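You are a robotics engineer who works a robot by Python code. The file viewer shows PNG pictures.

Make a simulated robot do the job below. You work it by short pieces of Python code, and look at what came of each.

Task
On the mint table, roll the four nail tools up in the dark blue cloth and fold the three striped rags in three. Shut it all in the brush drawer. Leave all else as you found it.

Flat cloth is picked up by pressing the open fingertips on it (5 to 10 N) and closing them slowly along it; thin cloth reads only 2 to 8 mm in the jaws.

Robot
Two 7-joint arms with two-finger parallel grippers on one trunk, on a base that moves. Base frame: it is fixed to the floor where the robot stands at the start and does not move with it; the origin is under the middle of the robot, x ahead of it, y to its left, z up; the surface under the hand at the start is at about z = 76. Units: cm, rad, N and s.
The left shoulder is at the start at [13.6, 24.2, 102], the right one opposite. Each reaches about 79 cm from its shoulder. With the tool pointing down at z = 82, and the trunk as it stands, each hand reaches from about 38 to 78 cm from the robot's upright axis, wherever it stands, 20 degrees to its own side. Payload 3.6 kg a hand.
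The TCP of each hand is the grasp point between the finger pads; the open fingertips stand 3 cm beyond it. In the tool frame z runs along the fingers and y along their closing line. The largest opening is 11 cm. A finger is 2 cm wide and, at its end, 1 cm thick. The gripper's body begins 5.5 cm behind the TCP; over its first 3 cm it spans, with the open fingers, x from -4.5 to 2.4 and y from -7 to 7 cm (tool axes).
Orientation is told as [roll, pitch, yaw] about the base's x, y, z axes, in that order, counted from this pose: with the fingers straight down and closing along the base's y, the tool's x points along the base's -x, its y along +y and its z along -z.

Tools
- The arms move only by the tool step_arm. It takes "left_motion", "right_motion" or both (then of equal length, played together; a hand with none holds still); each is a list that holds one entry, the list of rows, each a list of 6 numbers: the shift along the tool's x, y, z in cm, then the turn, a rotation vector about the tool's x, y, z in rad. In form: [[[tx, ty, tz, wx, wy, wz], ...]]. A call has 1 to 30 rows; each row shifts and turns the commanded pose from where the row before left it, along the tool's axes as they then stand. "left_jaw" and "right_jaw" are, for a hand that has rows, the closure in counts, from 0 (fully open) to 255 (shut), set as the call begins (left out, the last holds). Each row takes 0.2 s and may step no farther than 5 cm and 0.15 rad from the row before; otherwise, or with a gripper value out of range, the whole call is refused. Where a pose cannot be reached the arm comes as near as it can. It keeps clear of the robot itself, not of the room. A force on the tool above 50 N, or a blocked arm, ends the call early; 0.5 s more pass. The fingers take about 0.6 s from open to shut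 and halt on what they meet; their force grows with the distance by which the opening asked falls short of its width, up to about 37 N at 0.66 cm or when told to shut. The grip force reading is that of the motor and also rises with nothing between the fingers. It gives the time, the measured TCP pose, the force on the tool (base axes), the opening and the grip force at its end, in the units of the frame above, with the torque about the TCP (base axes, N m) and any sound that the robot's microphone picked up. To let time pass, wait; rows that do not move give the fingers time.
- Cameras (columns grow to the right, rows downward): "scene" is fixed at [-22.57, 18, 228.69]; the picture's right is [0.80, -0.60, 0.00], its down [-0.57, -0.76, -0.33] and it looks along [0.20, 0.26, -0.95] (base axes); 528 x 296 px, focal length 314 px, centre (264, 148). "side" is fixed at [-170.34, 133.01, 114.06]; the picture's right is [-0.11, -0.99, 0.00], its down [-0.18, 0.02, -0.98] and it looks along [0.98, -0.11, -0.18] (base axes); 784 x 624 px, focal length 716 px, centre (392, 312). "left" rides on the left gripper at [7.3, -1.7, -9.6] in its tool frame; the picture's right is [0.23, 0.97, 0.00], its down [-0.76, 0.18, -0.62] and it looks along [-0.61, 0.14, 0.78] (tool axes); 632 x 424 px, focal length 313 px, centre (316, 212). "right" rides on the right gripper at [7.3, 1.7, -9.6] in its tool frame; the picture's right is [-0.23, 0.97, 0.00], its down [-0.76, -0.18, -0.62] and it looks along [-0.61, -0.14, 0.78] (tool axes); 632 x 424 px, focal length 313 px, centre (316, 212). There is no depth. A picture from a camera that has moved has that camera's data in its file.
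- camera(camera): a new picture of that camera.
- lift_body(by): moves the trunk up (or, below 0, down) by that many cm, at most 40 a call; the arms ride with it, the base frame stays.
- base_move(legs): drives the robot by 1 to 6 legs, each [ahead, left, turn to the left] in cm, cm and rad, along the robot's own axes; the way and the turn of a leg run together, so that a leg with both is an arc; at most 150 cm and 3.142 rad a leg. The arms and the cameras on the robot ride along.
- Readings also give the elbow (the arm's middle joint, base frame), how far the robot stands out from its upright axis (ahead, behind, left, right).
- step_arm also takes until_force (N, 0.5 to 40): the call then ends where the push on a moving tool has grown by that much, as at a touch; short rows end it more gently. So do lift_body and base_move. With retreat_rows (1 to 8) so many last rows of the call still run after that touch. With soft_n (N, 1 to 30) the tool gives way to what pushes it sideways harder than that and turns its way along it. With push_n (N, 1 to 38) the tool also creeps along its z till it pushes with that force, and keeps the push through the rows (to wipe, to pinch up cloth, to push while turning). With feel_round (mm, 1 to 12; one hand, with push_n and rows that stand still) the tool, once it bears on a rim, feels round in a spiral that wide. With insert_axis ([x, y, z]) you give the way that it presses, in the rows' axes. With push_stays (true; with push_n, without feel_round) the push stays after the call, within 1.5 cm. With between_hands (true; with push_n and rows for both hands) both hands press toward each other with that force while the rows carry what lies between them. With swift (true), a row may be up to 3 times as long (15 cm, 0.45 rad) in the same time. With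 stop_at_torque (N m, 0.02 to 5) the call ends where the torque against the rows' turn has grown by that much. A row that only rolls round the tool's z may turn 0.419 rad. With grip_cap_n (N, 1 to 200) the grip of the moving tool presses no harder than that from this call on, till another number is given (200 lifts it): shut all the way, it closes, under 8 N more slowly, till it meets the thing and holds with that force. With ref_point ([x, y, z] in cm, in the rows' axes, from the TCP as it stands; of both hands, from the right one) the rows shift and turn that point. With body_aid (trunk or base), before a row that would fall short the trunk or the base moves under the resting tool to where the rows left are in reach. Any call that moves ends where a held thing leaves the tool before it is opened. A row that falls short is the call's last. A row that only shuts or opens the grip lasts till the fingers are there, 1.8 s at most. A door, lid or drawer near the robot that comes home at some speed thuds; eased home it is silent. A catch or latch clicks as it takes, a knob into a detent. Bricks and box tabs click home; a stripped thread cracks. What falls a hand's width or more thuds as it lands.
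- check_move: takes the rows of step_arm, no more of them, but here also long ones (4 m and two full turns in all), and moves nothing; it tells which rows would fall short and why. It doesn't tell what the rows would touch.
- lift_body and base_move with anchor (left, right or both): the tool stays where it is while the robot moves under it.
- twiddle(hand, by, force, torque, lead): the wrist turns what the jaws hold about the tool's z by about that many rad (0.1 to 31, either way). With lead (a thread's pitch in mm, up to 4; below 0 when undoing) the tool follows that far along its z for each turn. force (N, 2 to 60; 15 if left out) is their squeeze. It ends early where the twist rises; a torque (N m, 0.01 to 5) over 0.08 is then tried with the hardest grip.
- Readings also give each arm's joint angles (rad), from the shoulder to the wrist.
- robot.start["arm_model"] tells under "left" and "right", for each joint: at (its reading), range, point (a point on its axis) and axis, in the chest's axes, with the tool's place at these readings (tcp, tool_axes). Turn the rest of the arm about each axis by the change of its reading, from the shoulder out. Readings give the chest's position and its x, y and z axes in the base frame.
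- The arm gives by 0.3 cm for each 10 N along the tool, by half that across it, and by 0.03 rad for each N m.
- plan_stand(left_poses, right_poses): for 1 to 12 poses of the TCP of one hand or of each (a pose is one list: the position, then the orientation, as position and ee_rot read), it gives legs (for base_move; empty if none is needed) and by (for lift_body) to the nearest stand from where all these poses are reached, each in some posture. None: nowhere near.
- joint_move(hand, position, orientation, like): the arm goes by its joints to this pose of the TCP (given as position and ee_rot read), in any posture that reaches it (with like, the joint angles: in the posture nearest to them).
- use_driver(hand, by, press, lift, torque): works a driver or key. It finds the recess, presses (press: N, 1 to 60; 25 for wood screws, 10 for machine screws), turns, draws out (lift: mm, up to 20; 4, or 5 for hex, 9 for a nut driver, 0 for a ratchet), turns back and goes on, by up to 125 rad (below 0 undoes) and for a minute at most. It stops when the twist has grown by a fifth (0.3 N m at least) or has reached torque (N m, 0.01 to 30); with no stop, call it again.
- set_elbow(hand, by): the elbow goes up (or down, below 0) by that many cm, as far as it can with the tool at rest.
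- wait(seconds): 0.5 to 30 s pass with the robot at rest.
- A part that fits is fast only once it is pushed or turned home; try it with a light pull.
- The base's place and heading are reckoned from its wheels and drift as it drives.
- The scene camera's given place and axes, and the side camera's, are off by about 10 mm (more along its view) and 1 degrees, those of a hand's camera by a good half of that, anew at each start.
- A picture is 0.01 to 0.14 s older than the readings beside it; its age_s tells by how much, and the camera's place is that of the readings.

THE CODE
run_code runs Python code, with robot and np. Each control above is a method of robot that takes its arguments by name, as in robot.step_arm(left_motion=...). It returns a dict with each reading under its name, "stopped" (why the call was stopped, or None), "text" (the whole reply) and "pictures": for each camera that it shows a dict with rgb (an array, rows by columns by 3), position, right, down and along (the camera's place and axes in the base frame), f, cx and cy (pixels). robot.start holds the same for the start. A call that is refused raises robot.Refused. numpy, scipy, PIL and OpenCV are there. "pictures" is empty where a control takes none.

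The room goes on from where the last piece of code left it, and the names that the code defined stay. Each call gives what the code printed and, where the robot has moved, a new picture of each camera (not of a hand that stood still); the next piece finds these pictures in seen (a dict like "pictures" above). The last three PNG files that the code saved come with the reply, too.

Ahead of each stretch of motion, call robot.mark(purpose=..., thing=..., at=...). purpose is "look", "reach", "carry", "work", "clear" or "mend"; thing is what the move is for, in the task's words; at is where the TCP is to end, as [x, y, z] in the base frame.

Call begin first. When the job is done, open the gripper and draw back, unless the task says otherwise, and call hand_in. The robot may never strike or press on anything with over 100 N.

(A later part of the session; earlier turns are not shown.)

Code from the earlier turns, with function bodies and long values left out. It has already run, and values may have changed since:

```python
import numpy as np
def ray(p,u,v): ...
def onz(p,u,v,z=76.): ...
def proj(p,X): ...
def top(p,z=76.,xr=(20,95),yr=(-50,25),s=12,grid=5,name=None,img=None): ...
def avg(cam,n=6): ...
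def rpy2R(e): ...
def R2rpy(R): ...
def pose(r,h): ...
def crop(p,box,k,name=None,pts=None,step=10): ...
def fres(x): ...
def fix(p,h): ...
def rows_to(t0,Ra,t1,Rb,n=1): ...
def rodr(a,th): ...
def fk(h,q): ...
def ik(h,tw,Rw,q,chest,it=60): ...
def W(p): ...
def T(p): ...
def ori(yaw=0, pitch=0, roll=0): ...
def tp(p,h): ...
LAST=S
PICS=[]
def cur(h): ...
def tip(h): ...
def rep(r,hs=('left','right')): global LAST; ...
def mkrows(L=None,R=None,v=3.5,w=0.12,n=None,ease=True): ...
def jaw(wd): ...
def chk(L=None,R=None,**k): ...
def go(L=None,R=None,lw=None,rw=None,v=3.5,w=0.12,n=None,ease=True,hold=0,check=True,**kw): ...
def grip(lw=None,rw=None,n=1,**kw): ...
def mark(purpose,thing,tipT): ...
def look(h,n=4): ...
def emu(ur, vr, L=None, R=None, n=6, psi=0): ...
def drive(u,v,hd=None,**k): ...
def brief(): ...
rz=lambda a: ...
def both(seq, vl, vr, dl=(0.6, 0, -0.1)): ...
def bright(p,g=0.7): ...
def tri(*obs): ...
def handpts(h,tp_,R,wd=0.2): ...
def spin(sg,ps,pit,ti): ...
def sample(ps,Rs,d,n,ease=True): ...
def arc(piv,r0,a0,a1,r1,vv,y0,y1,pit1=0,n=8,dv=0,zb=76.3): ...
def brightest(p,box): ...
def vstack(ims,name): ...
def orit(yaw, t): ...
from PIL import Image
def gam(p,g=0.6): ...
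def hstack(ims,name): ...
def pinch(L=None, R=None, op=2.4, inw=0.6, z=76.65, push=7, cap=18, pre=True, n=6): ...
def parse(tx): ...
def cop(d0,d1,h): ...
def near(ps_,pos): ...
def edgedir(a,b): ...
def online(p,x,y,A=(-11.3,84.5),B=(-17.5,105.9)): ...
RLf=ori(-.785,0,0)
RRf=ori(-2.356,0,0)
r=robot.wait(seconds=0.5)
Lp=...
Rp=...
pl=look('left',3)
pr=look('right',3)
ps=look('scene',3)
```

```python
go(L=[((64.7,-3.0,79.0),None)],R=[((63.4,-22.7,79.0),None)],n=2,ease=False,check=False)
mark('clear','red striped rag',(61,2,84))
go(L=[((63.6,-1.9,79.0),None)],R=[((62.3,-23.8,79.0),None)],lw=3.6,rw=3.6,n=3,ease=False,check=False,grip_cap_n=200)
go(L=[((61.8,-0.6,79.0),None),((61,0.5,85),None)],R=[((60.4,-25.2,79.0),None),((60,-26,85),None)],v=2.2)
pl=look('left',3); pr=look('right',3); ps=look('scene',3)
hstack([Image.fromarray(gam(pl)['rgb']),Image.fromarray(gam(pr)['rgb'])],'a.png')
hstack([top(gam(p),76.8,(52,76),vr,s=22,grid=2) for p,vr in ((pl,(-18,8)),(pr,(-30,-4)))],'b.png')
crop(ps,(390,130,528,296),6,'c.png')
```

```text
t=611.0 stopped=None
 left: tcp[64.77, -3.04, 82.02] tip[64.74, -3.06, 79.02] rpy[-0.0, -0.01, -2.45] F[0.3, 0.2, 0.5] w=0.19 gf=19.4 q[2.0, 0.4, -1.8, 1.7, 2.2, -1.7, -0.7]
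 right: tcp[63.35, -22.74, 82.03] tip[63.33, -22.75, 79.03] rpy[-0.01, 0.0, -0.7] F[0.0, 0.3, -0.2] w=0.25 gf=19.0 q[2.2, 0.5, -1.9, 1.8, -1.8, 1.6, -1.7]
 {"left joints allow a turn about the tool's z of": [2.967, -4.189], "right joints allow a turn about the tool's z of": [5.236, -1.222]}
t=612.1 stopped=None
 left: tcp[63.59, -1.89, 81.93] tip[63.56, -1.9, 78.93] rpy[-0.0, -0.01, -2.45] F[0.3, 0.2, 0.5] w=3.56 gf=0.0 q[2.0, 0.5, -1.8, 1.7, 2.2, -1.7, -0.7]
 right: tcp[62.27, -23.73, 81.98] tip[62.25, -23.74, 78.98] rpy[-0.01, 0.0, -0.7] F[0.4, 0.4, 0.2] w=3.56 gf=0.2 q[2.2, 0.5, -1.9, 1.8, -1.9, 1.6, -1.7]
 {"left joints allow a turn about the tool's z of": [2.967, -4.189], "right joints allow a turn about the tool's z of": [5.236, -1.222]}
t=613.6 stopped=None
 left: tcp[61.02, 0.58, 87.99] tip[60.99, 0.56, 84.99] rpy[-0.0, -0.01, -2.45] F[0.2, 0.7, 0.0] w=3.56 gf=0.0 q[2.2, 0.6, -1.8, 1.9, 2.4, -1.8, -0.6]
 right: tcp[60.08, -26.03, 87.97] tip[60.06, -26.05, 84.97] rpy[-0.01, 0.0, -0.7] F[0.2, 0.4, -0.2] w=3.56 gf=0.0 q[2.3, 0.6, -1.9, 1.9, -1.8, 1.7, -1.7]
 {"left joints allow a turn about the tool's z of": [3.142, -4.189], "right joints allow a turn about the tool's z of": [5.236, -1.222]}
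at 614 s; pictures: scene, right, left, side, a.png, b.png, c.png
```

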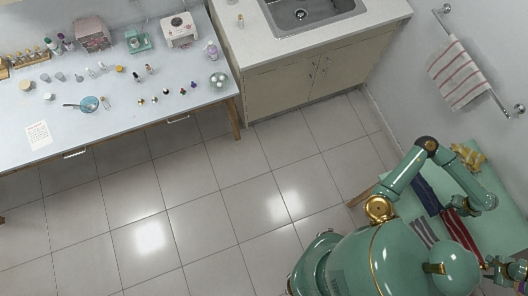

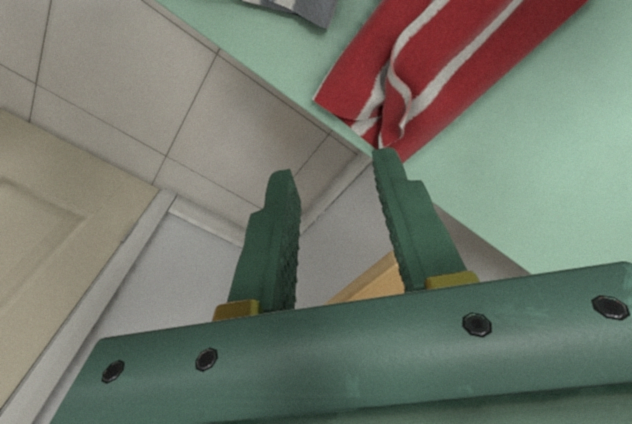

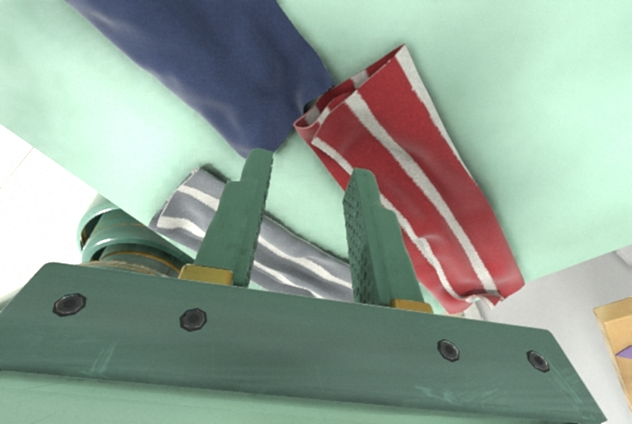

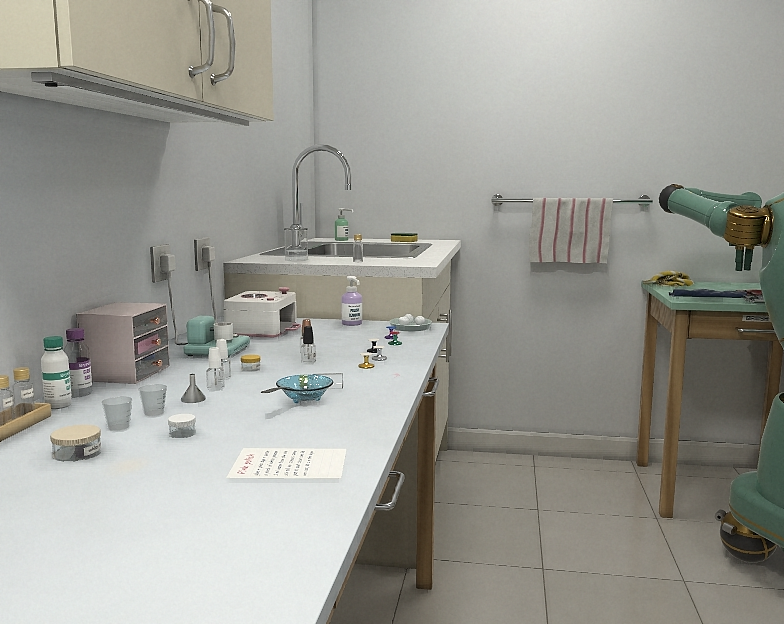

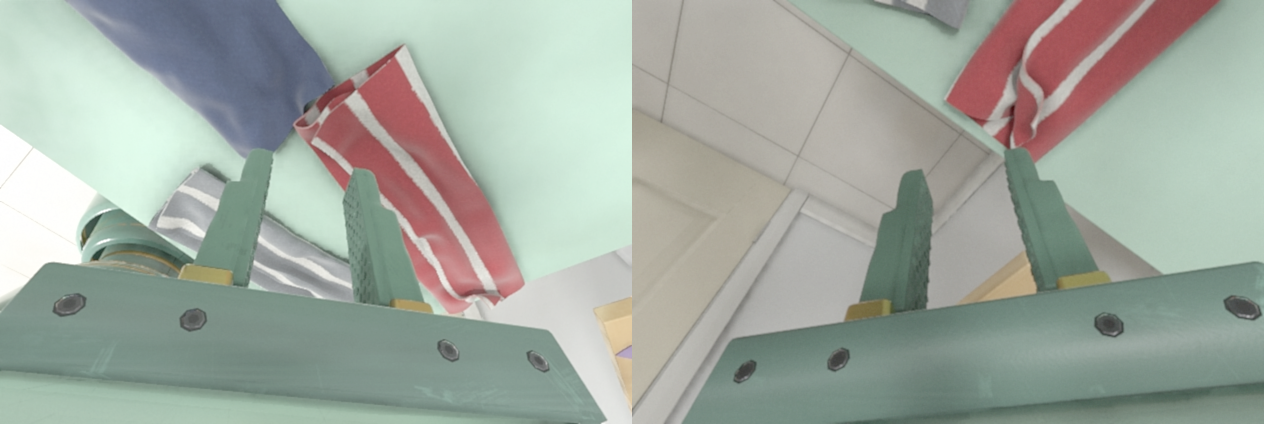

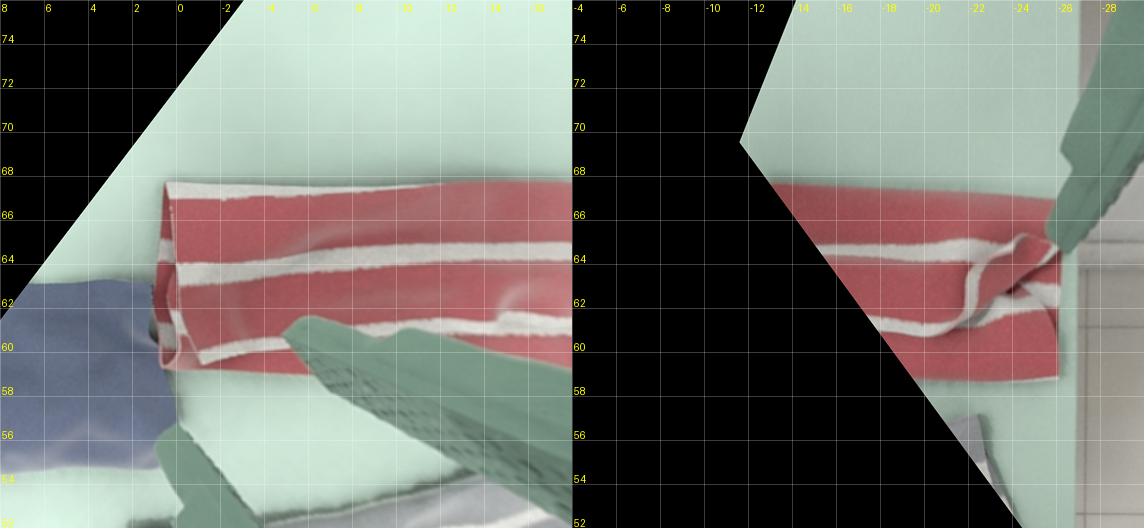

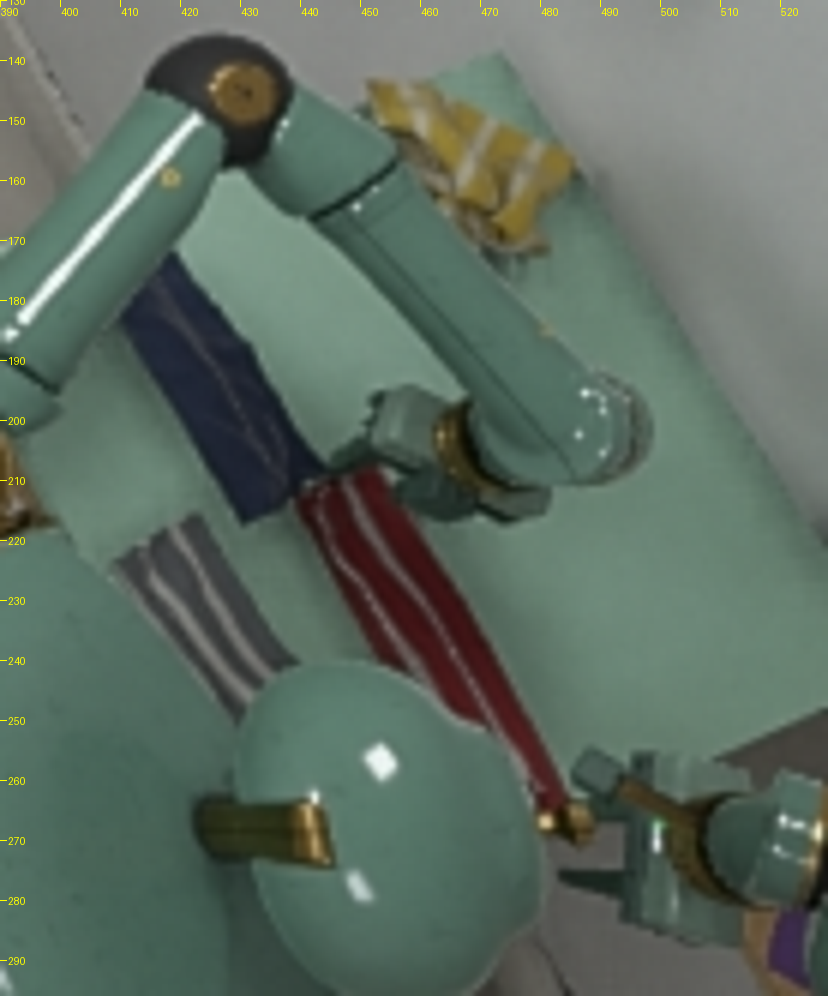

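```python
hstack([crop(gam(pr),(320,40,450,170),5),crop(gam(pl),(430,250,540,330),8)],'a.png')
```

```text
at 614 s; pictures: a.png
```

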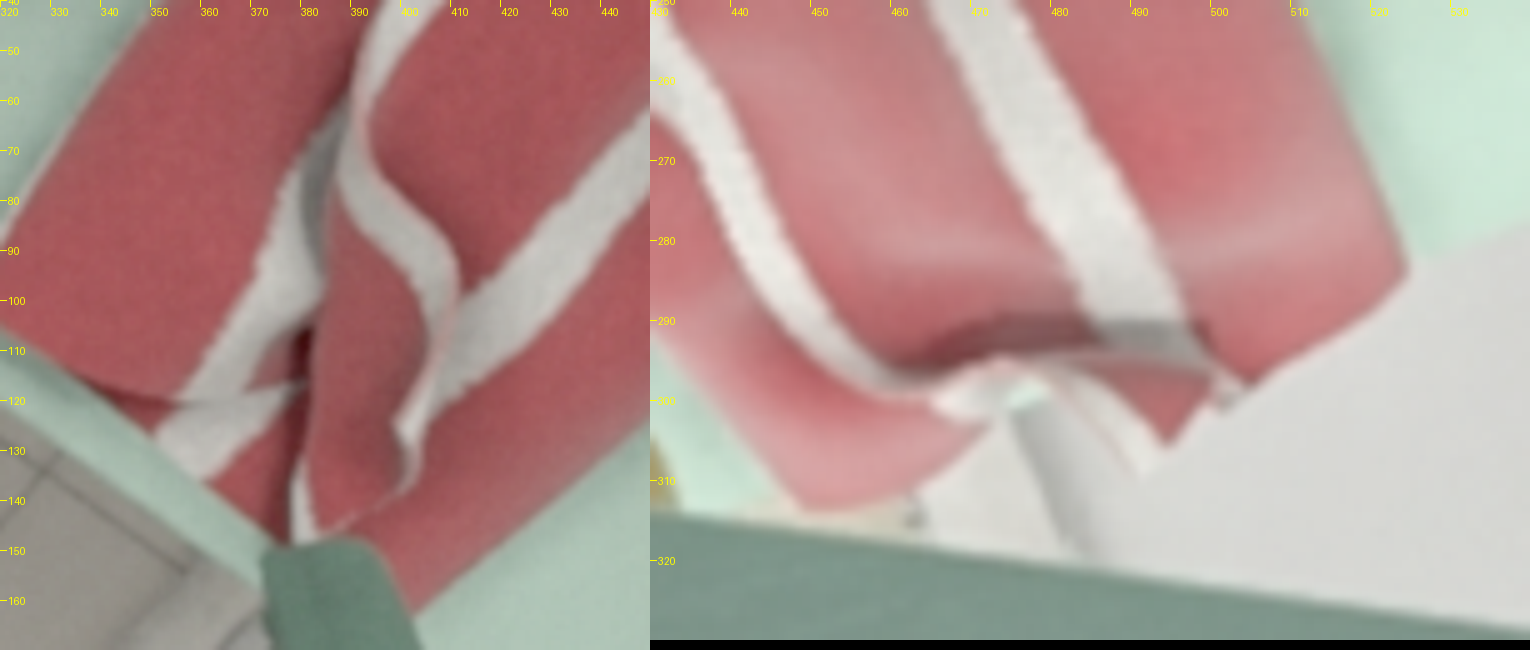

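```python
mark('work','red striped rag',(60.3,-25.5,78.4))
go(R=[((64.3,-21.3,83),None),((65.3,-20.4,78.7),None),((60.5,-25.3,78.3),None),((59.5,-25.5,86),None)],rw=0.8,v=2.3)
pr=look('right',3)
crop(gam(pr),(220,0,520,220),4,'a.png')
top(gam(pr),76.8,(52,76),(-30,-4),s=22,grid=2,name='b.png')
```

```text
t=616.7 stopped=None
 right: tcp[59.47, -25.43, 88.96] tip[59.45, -25.43, 85.96] rpy[-0.0, 0.0, -0.7] F[-0.1, 0.2, -0.4] w=0.9 gf=0.0 q[2.3, 0.6, -1.9, 2.0, -1.8, 1.7, -1.7]
 {"right joints allow a turn about the tool's z of": [5.236, -1.222]}
at 617 s; pictures: scene, right, side, a.png, b.png
```

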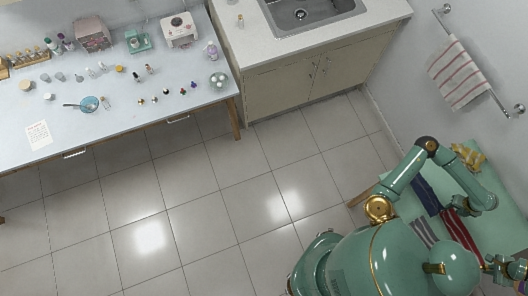

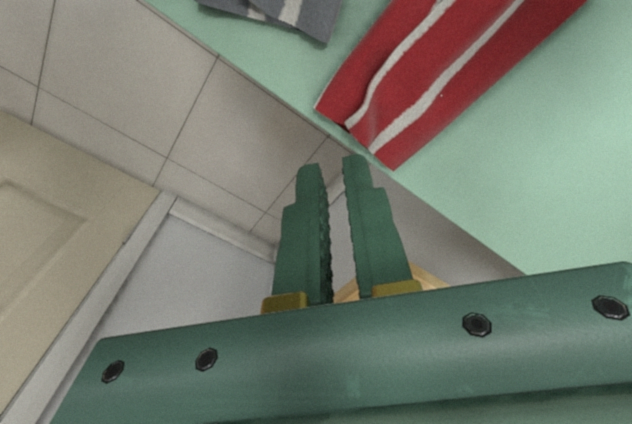

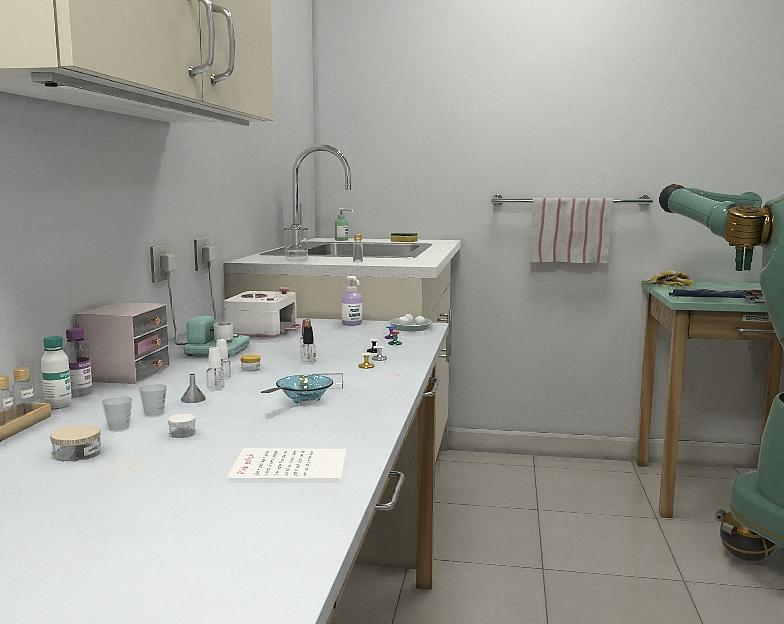

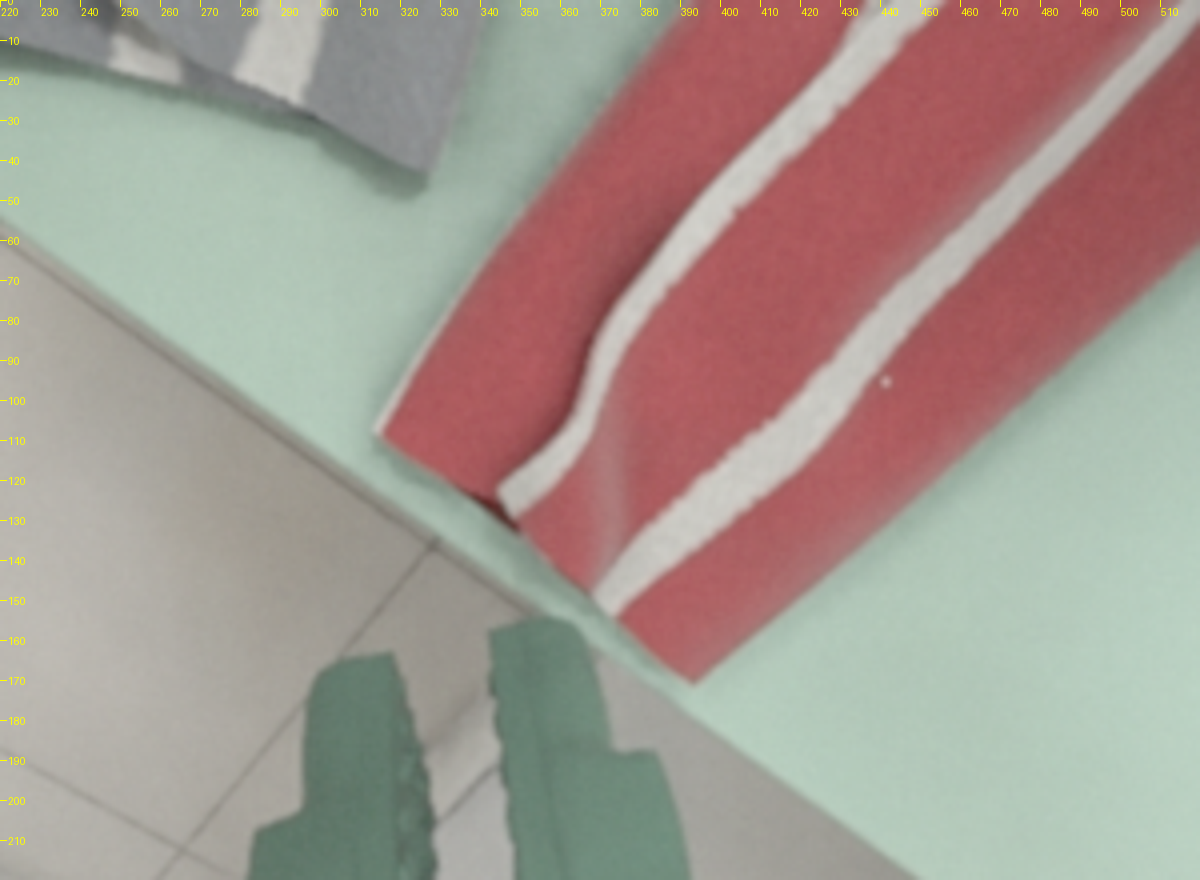

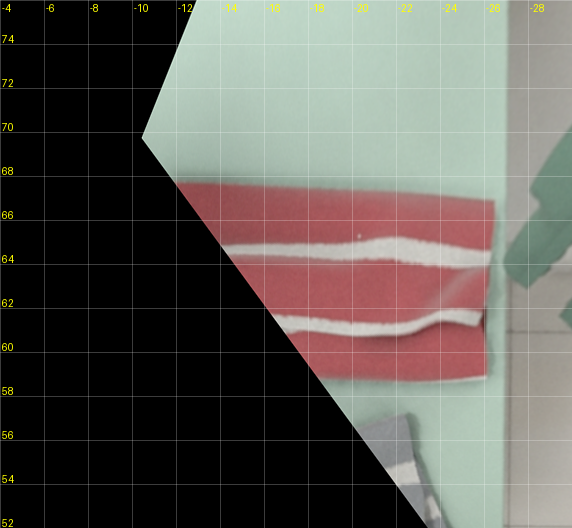

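```python
mark('reach','yellow striped rag',(78,17,90))
drive(17.5,3)
go(L=[((78,16,90),ori(-1.3,-.35,0))],R=[((70,-5,90),ori(-1.2,-.2,0))],v=3,lw=3.6,rw=3.6)
pl=look('left',4); pr=look('right',3); ps=look('scene',3)
Image.fromarray(pl['rgb']).resize((1264,848),Image.BICUBIC).save('a.png')
top(pl,77.5,(72,100),(5,33),s=30,grid=2,name='b.png')
crop(ps,(420,110,528,220),8,'c.png')
```

```text
t=618.7 stopped=None
 left: tcp[69.21, 14.46, 88.06] tip[69.18, 14.45, 85.06] rpy[-0.0, -0.01, -2.45] F[0.5, -0.1, 0.2] w=3.56 gf=0.1 q[2.2, 0.6, -1.8, 1.9, 2.4, -1.8, -0.6]
 right: tcp[67.64, -11.54, 89.05] tip[67.62, -11.54, 86.05] rpy[-0.0, 0.0, -0.7] F[-0.3, 0.3, 0.0] w=0.9 gf=0.1 q[2.3, 0.6, -1.9, 2.0, -1.8, 1.7, -1.7]
base [17.55  3.17  0.  ] -0.008
t=621.4 stopped=None
 left: tcp[76.99, 16.02, 92.8] tip[78.02, 16.01, 89.98] rpy[0.34, -0.09, -1.32] F[-0.1, -0.3, 0.4] w=3.56 gf=0.1 q[2.4, 0.6, -1.9, 1.8, 2.1, -1.5, 0.4]
 right: tcp[69.46, -4.93, 92.96] tip[70.05, -4.94, 90.02] rpy[0.18, -0.07, -1.21] F[0.0, 0.2, -0.1] w=3.6 gf=0.2 q[2.4, 0.5, -1.8, 1.9, -1.9, 1.7, -1.1]
 {"left joints allow a turn about the tool's z of": [3.665, -2.967], "right joints allow a turn about the tool's z of": [4.538, -1.92]}
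at 621 s; pictures: scene, right, left, side, a.png, b.png, c.png
```

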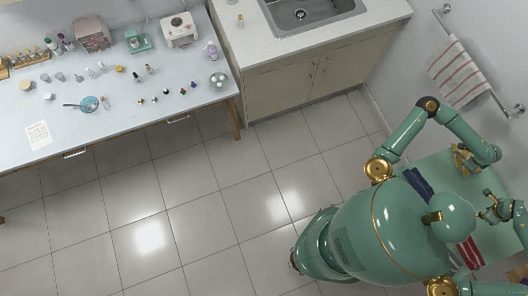

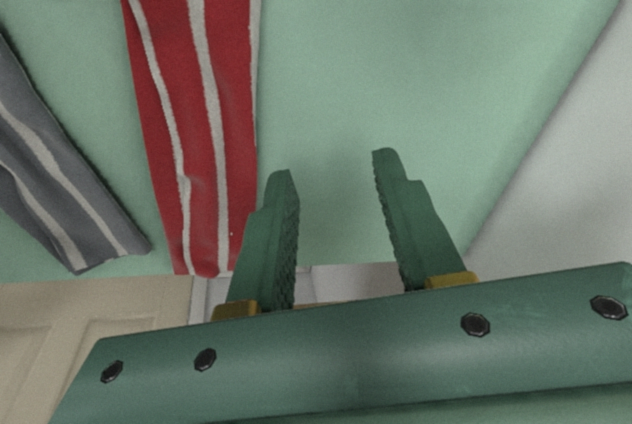

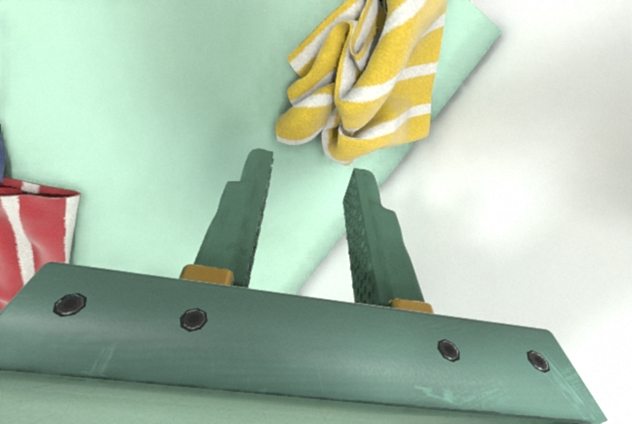

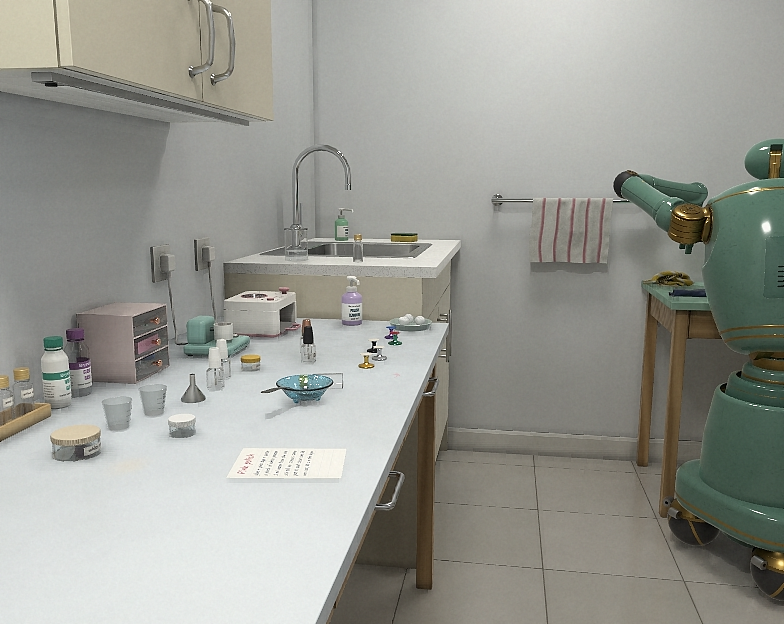

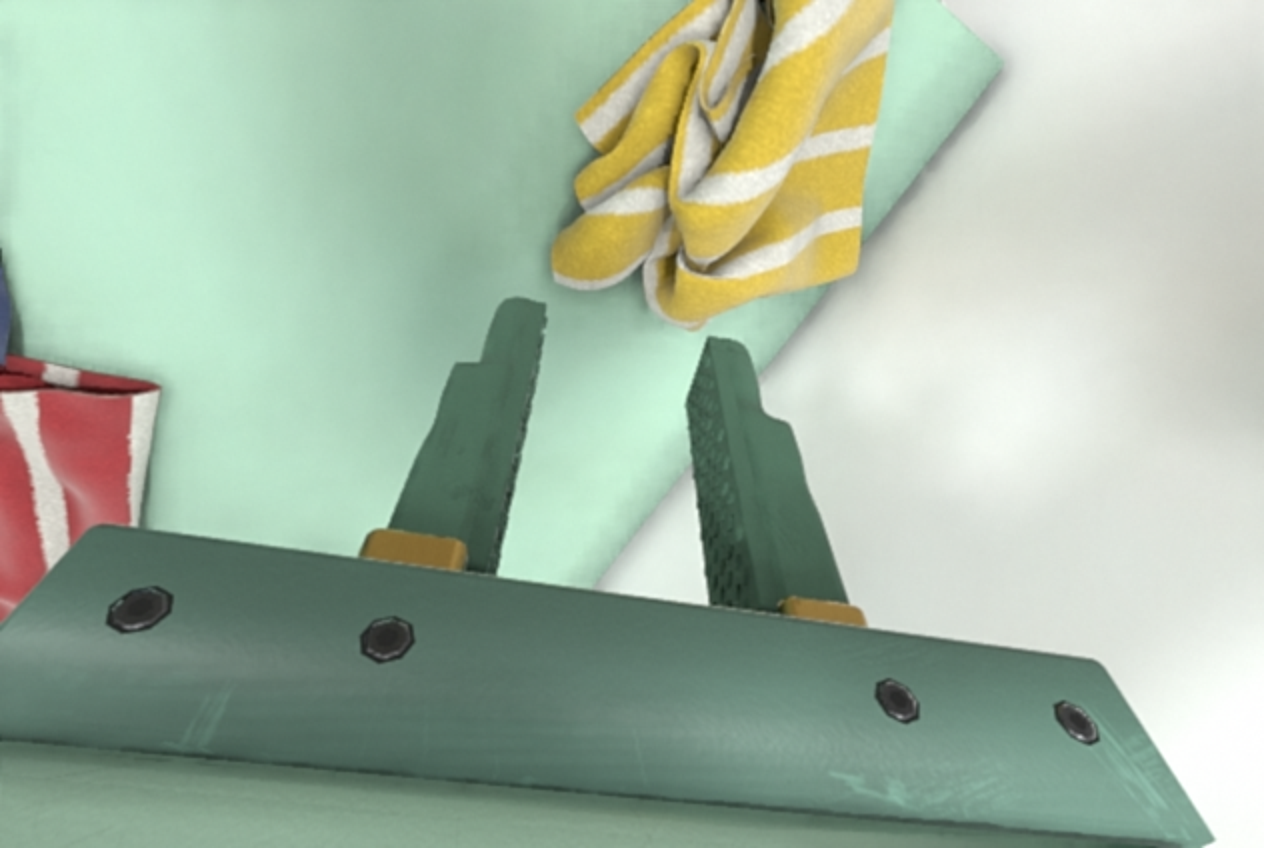

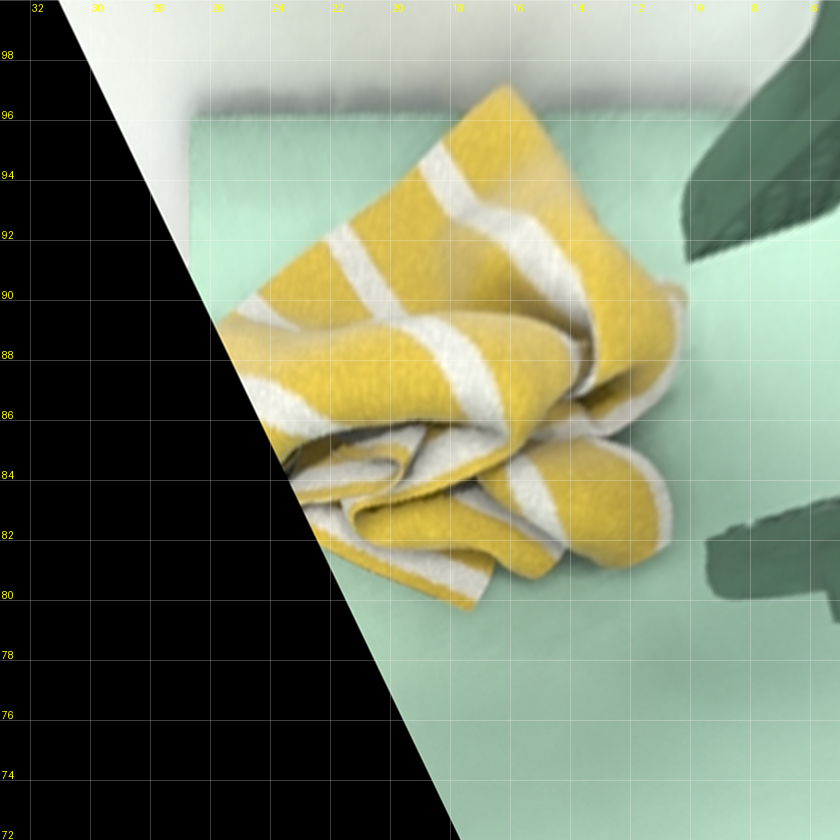

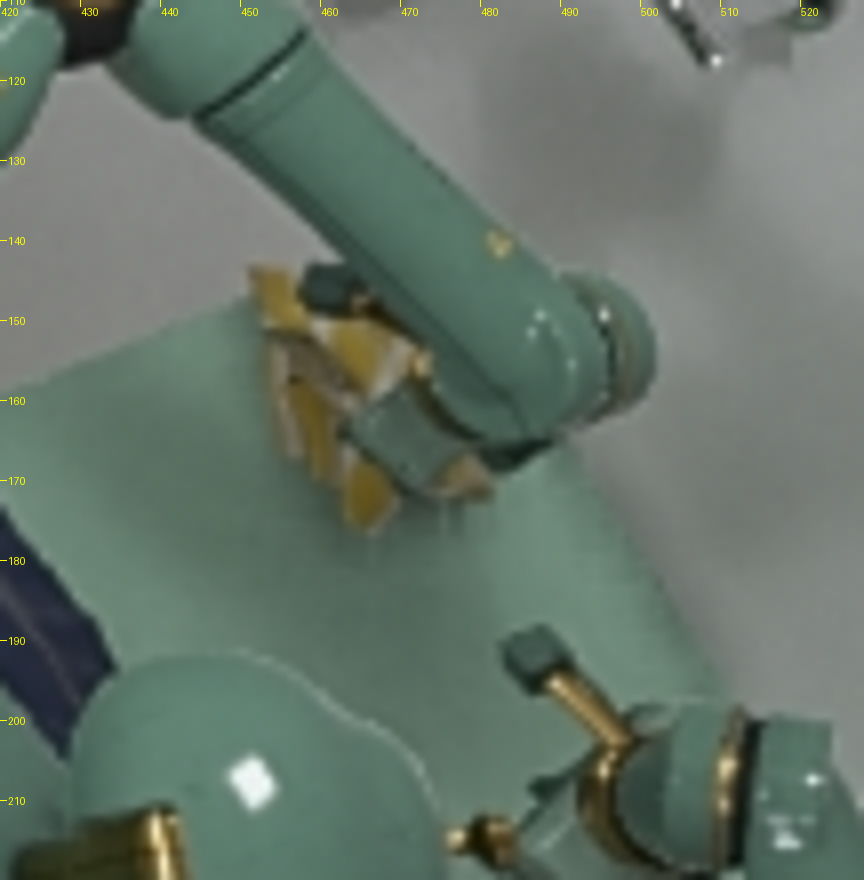

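```python
ims=[]
for i,(h,p) in enumerate(PICS):
    if h not in('left','right'): continue
    uv,a=proj(p,[[85,25,78],[80,17,77.5]])
    ok=[(a[k]>0 and 10<uv[k,0]<622 and 10<uv[k,1]<270) for k in range(2)]
    if ok[0]: print(i,h,uv.round(),a.round(),p['position'].round())
pd=look('side',4)
crop(pd,(630,255,720,305),12,'a.png')
```

```text
16 right [[569. 213.]
 [507. 210.]] [34. 30.] [48.  3. 84.]
17 left [[315. 254.]
 [248. 230.]] [37. 32.] [48. 19. 84.]
18 right [[ 63.  98.]
 [101.  75.]] [32. 26.] [58. -6. 90.]
20 right [[ 64.  98.]
 [101.  76.]] [32. 26.] [58. -6. 90.]
29 left [[336. 212.]
 [261. 189.]] [38. 38.] [ 59.  38. 103.]
31 left [[336. 212.]
 [261. 189.]] [38. 38.] [ 59.  38. 103.]
40 left [[521. 246.]
 [408. 254.]] [27. 30.] [59. 31. 96.]
42 left [[521. 246.]
 [408. 254.]] [27. 30.] [59. 31. 96.]
56 left [[568. 240.]
 [447. 253.]] [26. 27.] [58. 23. 96.]
58 left [[354. 260.]
 [303. 229.]] [43. 38.] [48. 13. 97.]
90 left [[610. 100.]
 [485. 153.]] [25. 31.] [ 60.  35. 101.]
91 left [[610. 100.]
 [485. 153.]] [25. 31.] [ 60.  35. 101.]
93 left [[445. 270.]
 [331. 273.]] [26. 26.] [60. 27. 92.]
94 left [[445. 270.]
 [331. 273.]] [26. 26.] [60. 27. 92.]
98 left [[546. 252.]
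 [477. 225.]] [44. 48.] [ 40.  34. 110.]
100 left [[546. 252.]
 [477. 225.]] [44. 48.] [ 40.  34. 110.]
106 left [[602.  96.]
 [480. 143.]] [25. 32.] [ 60.  38. 101.]
107 left [[602.  96.]
 [480. 143.]] [25. 32.] [ 60.  38. 101.]
109 left [[601.  96.]
 [480. 143.]] [25. 32.] [ 60.  38. 101.]
111 left [[601.  96.]
 [480. 143.]] [25. 32.] [ 60.  38. 101.]
114 left [[601.  96.]
 [480. 143.]] [25. 32.] [ 60.  38. 101.]
117 left [[601.  96.]
 [480. 143.]] [25. 32.] [ 60.  38. 101.]
136 left [[412. 187.]
 [342. 157.]] [37. 35.] [52. 21. 99.]
138 left [[589. 193.]
 [526. 161.]] [34. 32.] [52.  3. 99.]
184 left [[504. 198.]
 [438. 153.]] [31. 27.] [63.  6. 99.]
190 left [[602. 216.]
 [527. 167.]] [27. 24.] [61.  4. 97.]
192 left [[554. 211.]
 [454. 167.]] [26. 26.] [60. 15. 98.]
at 621 s; pictures: a.png
```

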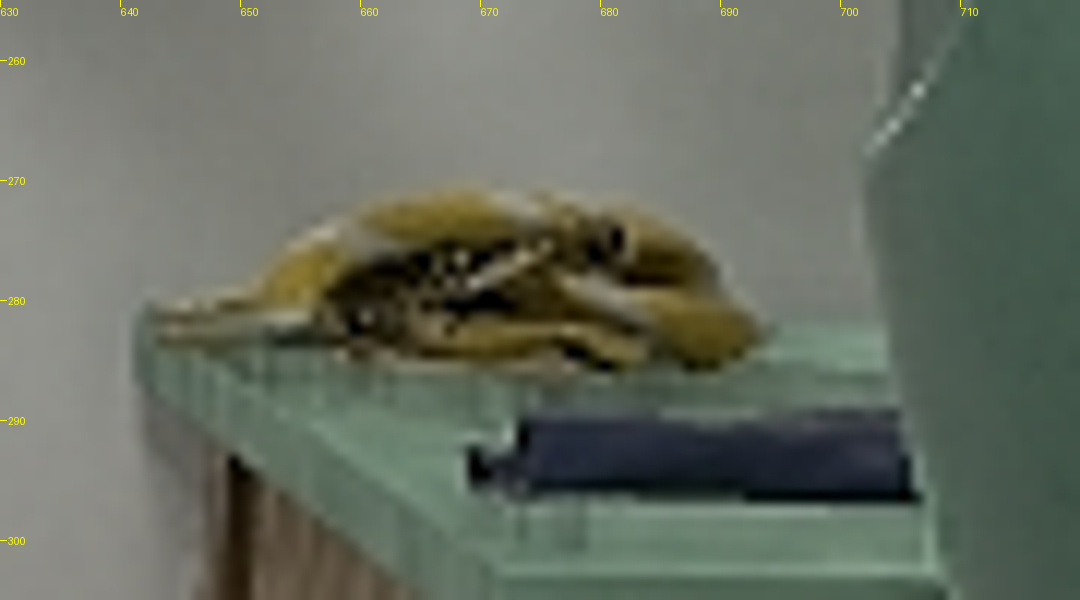

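```python
ims=[]
for i in (17,42,93,107,184,192):
    p=PICS[i][1]; c=proj(p,[[85,21,78]])[0][0].astype(int)
    x0=int(np.clip(c[0]-110,0,632-220)); y0=int(np.clip(c[1]-80,0,424-160))
    ims.append(crop(p,(x0,y0,x0+220,y0+160),3,step=20))
vstack([hstack(ims[:2]),hstack(ims[2:4]),hstack(ims[4:])],'a.png')
```

```text
Traceback (most recent call last):
  File "code198", line 6, in <module>
    vstack([hstack(ims[:2]),hstack(ims[2:4]),hstack(ims[4:])],'a.png')
            ~~~~~~^^^^^^^^^
TypeError: hstack() missing 1 required positional argument: 'name'
at 621 s; pictures: none, as the robot has not moved
```

```python
M=Image.new('RGB',(1320,1440))
for k,im in enumerate(ims): M.paste(im,((k%2)*660,(k//2)*480))
M.save('a.png')
```

```text
at 621 s; pictures: a.png
```

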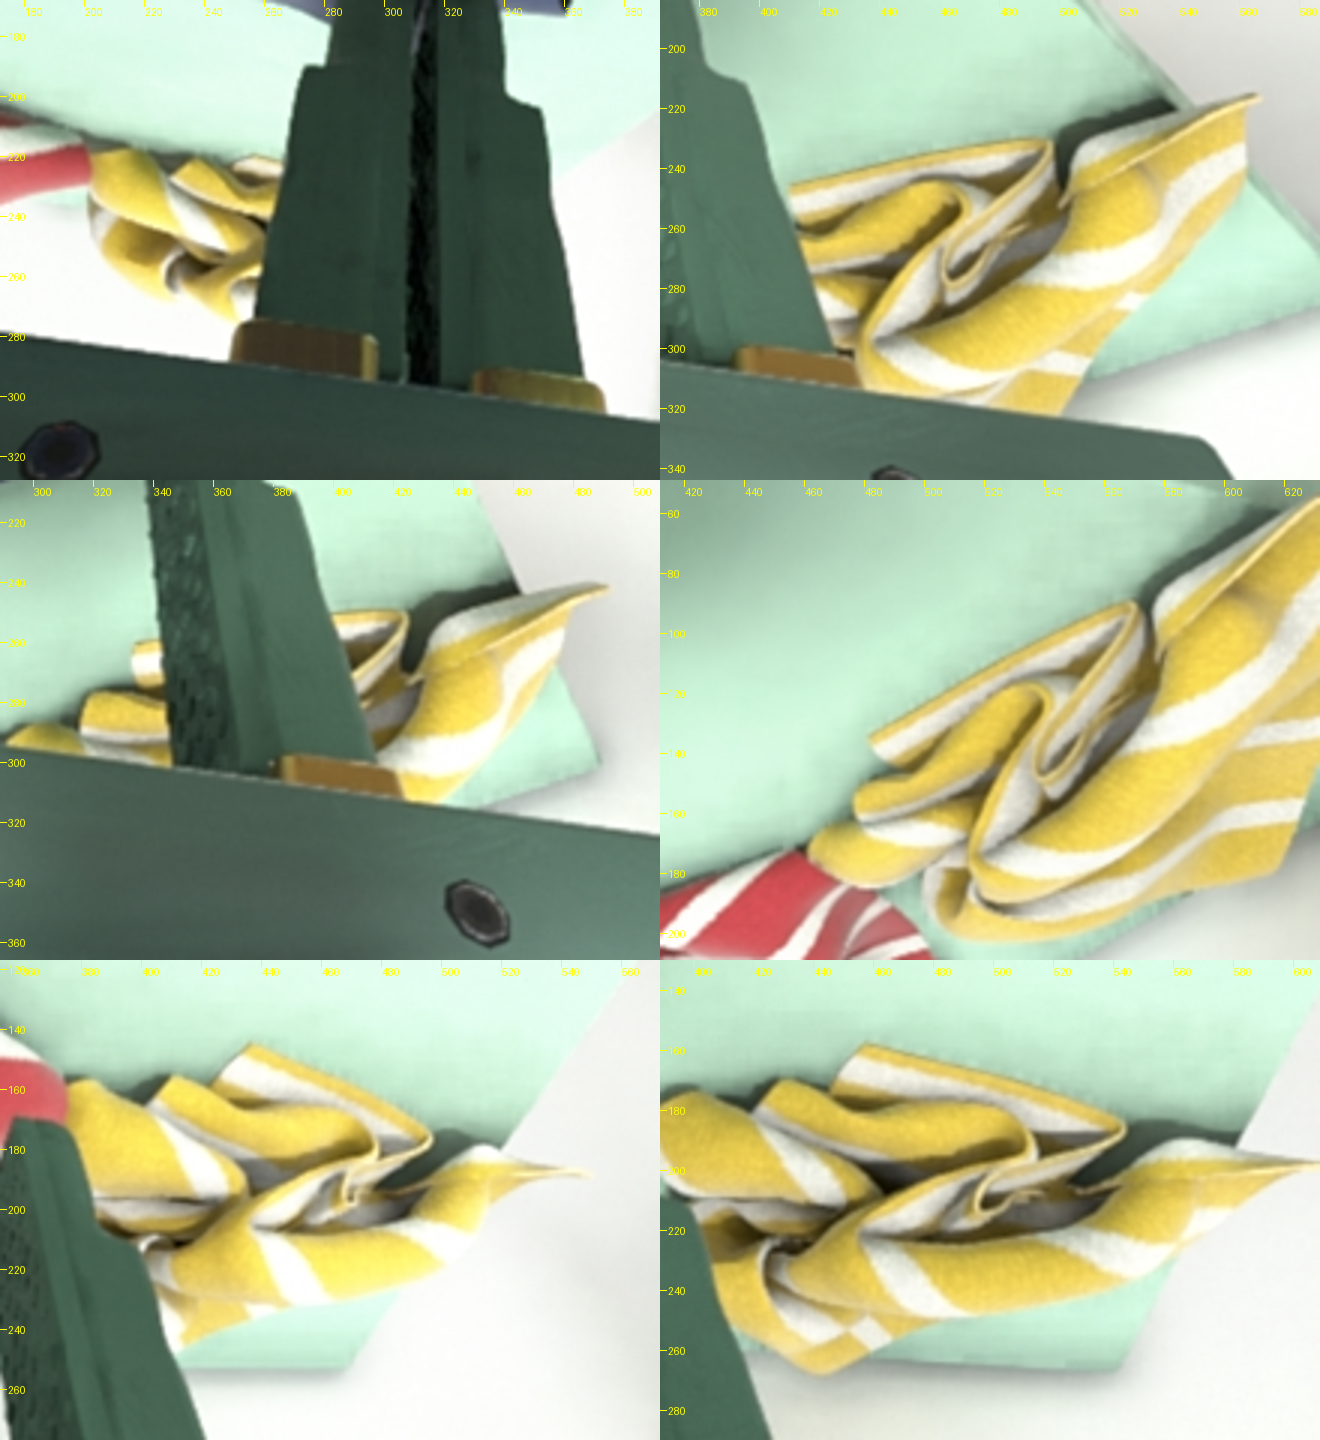

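```python
P=lambda i:PICS[i][1]
print('B',tri((P(42),567,216),(P(93),491,241),(P(184),549,188)))
print('B hem in',tri((P(42),501,249),(P(93),427,272),(P(107),578,108),(P(184),492,191),(P(192),539,205)))
print('B hem mid',tri((P(42),535,230),(P(93),457,255),(P(107),603,77)))
print('side edge stripe',tri((P(42),562,237),(P(93),478,257)))
print('under fold',tri((P(42),506,233),(P(93),434,255),(P(107),577,89)))
print('A',tri((P(107),482,137),(P(184),437,145),(P(192),455,157),(P(93),334,259)))
print('A now',onz(pl,288,59,77),onz(pl,288,59,76.5))
print('A hem bend',tri((P(42),496,231),(P(93),423,249),(P(107),570,89),(P(184),496,176),(P(192),543,186)))
print('A side',tri((P(107),491,146),(P(184),424,159),(P(192),445,171)))
print('2nd pleat',tri((P(107),476,154),(P(184),410,155),(P(192),426,170)))
print('2nd pleat top',tri((P(107),535,118),(P(42),461,245),(P(184),466,168),(P(192),500,180)))
```

```text
B (array([83.94, 29.01, 77.7 ]), [0.17, 0.06, 0.12])
B hem in (array([84.22, 23.62, 78.01]), [0.03, 0.07, 0.11, 0.22, 0.14])
B hem mid (array([83.49, 26.51, 78.07]), [0.24, 0.15, 0.1])
side edge stripe (array([87.52, 27.7 , 76.75]), [0.24, 0.24])
under fold (array([83.06, 24.8 , 77.58]), [0.05, 0.05, 0.01])
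A (array([80.11, 17.2 , 76.38]), [0.36, 0.1, 0.15, 0.24])
A now [79.92119717 17.16304243 77.        ] [80.12629451 17.0384896  76.5       ]
A hem bend (array([83.48, 24.08, 76.52]), [0.14, 0.17, 0.06, 0.04, 0.04])
A side (array([81.53, 16.4 , 76.68]), [0.34, 0.14, 0.2])
2nd pleat (array([80.93, 14.89, 76.87]), [0.18, 0.14, 0.08])
2nd pleat top (array([82.8 , 20.83, 76.66]), [0.3, 0.23, 0.34, 0.19])
at 621 s; pictures: none, as the robot has not moved
```

```python
for yaw,pit,rol in [(-1.57,0,0),(-1.57,-.15,0),(-1.57,-.3,0),(-1.57,-.15,.2),(-2.2,-.15,0),(-1.2,-.15,0)]:
    print(yaw,pit,rol,chk(L=[((84,26.2,76.6),ori(yaw,pit,rol))],v=4.5)[:260])
print('---')
for ur,vr in [(19.5,3),(20.5,2)]:
    print(ur,vr,emu(ur,vr,L=[((84,26.2,76.6),ori(-1.57,0,0))])[:200])
print(LAST['stands out'],LAST['trunk travel left (down, up)'],LAST['chest position'])
```

```text
-1.57 0 0 5 rows: every row is in reach
-1.57 -0.15 0 5 rows: every row is in reach
-1.57 -0.3 0 5 rows: every row is in reach
-1.57 -0.15 0.2 5 rows: every row is in reach
-2.2 -0.15 0 9 rows: every row is in reach
-1.2 -0.15 0 5 rows: every row is in reach
---
19.5 3 every row is in reach
20.5 2 every row is in reach
[63.0, 32.0, 46.0, 42.0] [-13.9, 62.4] [29.14, -4.93, 102.56]
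at 621 s; pictures: scene, side
```

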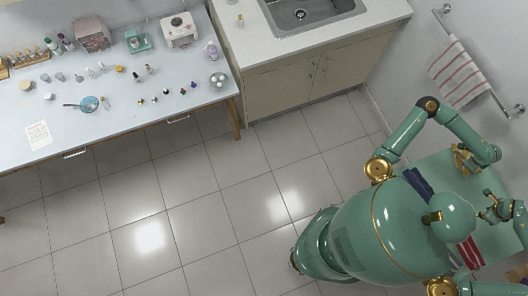

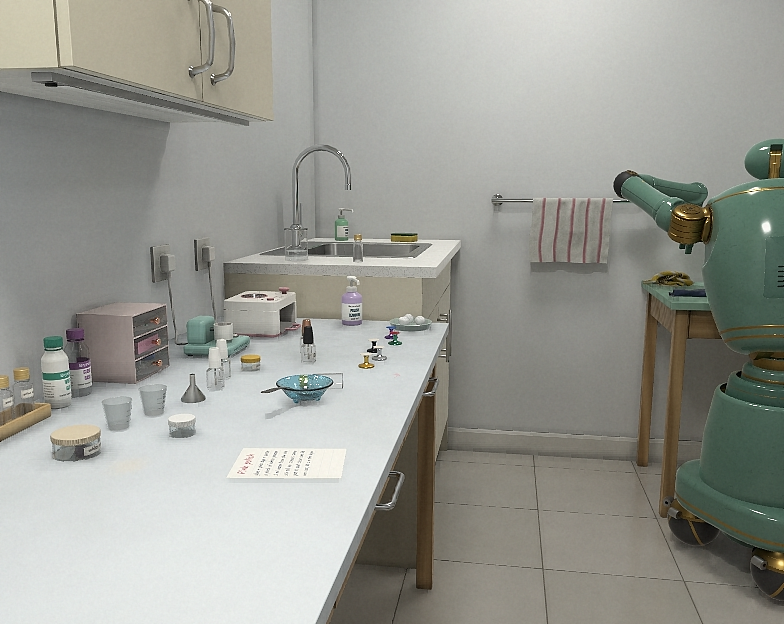

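```python
mark('reach','yellow striped rag',(84,26.2,76.65))
go(L=[((83.8,26,82.5),ori(-1.57,0,0))],R=[((73,3,90),ori(-1.2,-.2,.15))],v=3,lw=3.8)
pl=look('left',4)
crop(pl,(160,0,480,260),4,'a.png')
top(pl,77.3,(76,94),(14,32),s=40,grid=2,name='b.png')
```

```text
t=623.0 stopped=None
 left: tcp[83.76, 25.99, 85.44] tip[83.74, 25.98, 82.44] rpy[-0.01, -0.01, -1.57] F[0.3, -0.0, 0.3] w=3.88 gf=0.1 q[2.1, 0.6, -1.9, 1.2, 2.4, -1.8, -0.4]
 right: tcp[72.34, 2.59, 92.92] tip[72.95, 3.03, 90.02] rpy[0.24, 0.07, -1.21] F[0.2, 0.1, 0.0] w=3.6 gf=0.0 q[2.2, 0.3, -1.7, 1.7, -1.9, 1.6, -1.0]
 {"left joints allow a turn about the tool's z of": [3.142, -3.665], "right joints allow a turn about the tool's z of": [4.538, -1.92]}
at 623 s; pictures: scene, right, left, side, a.png, b.png
```

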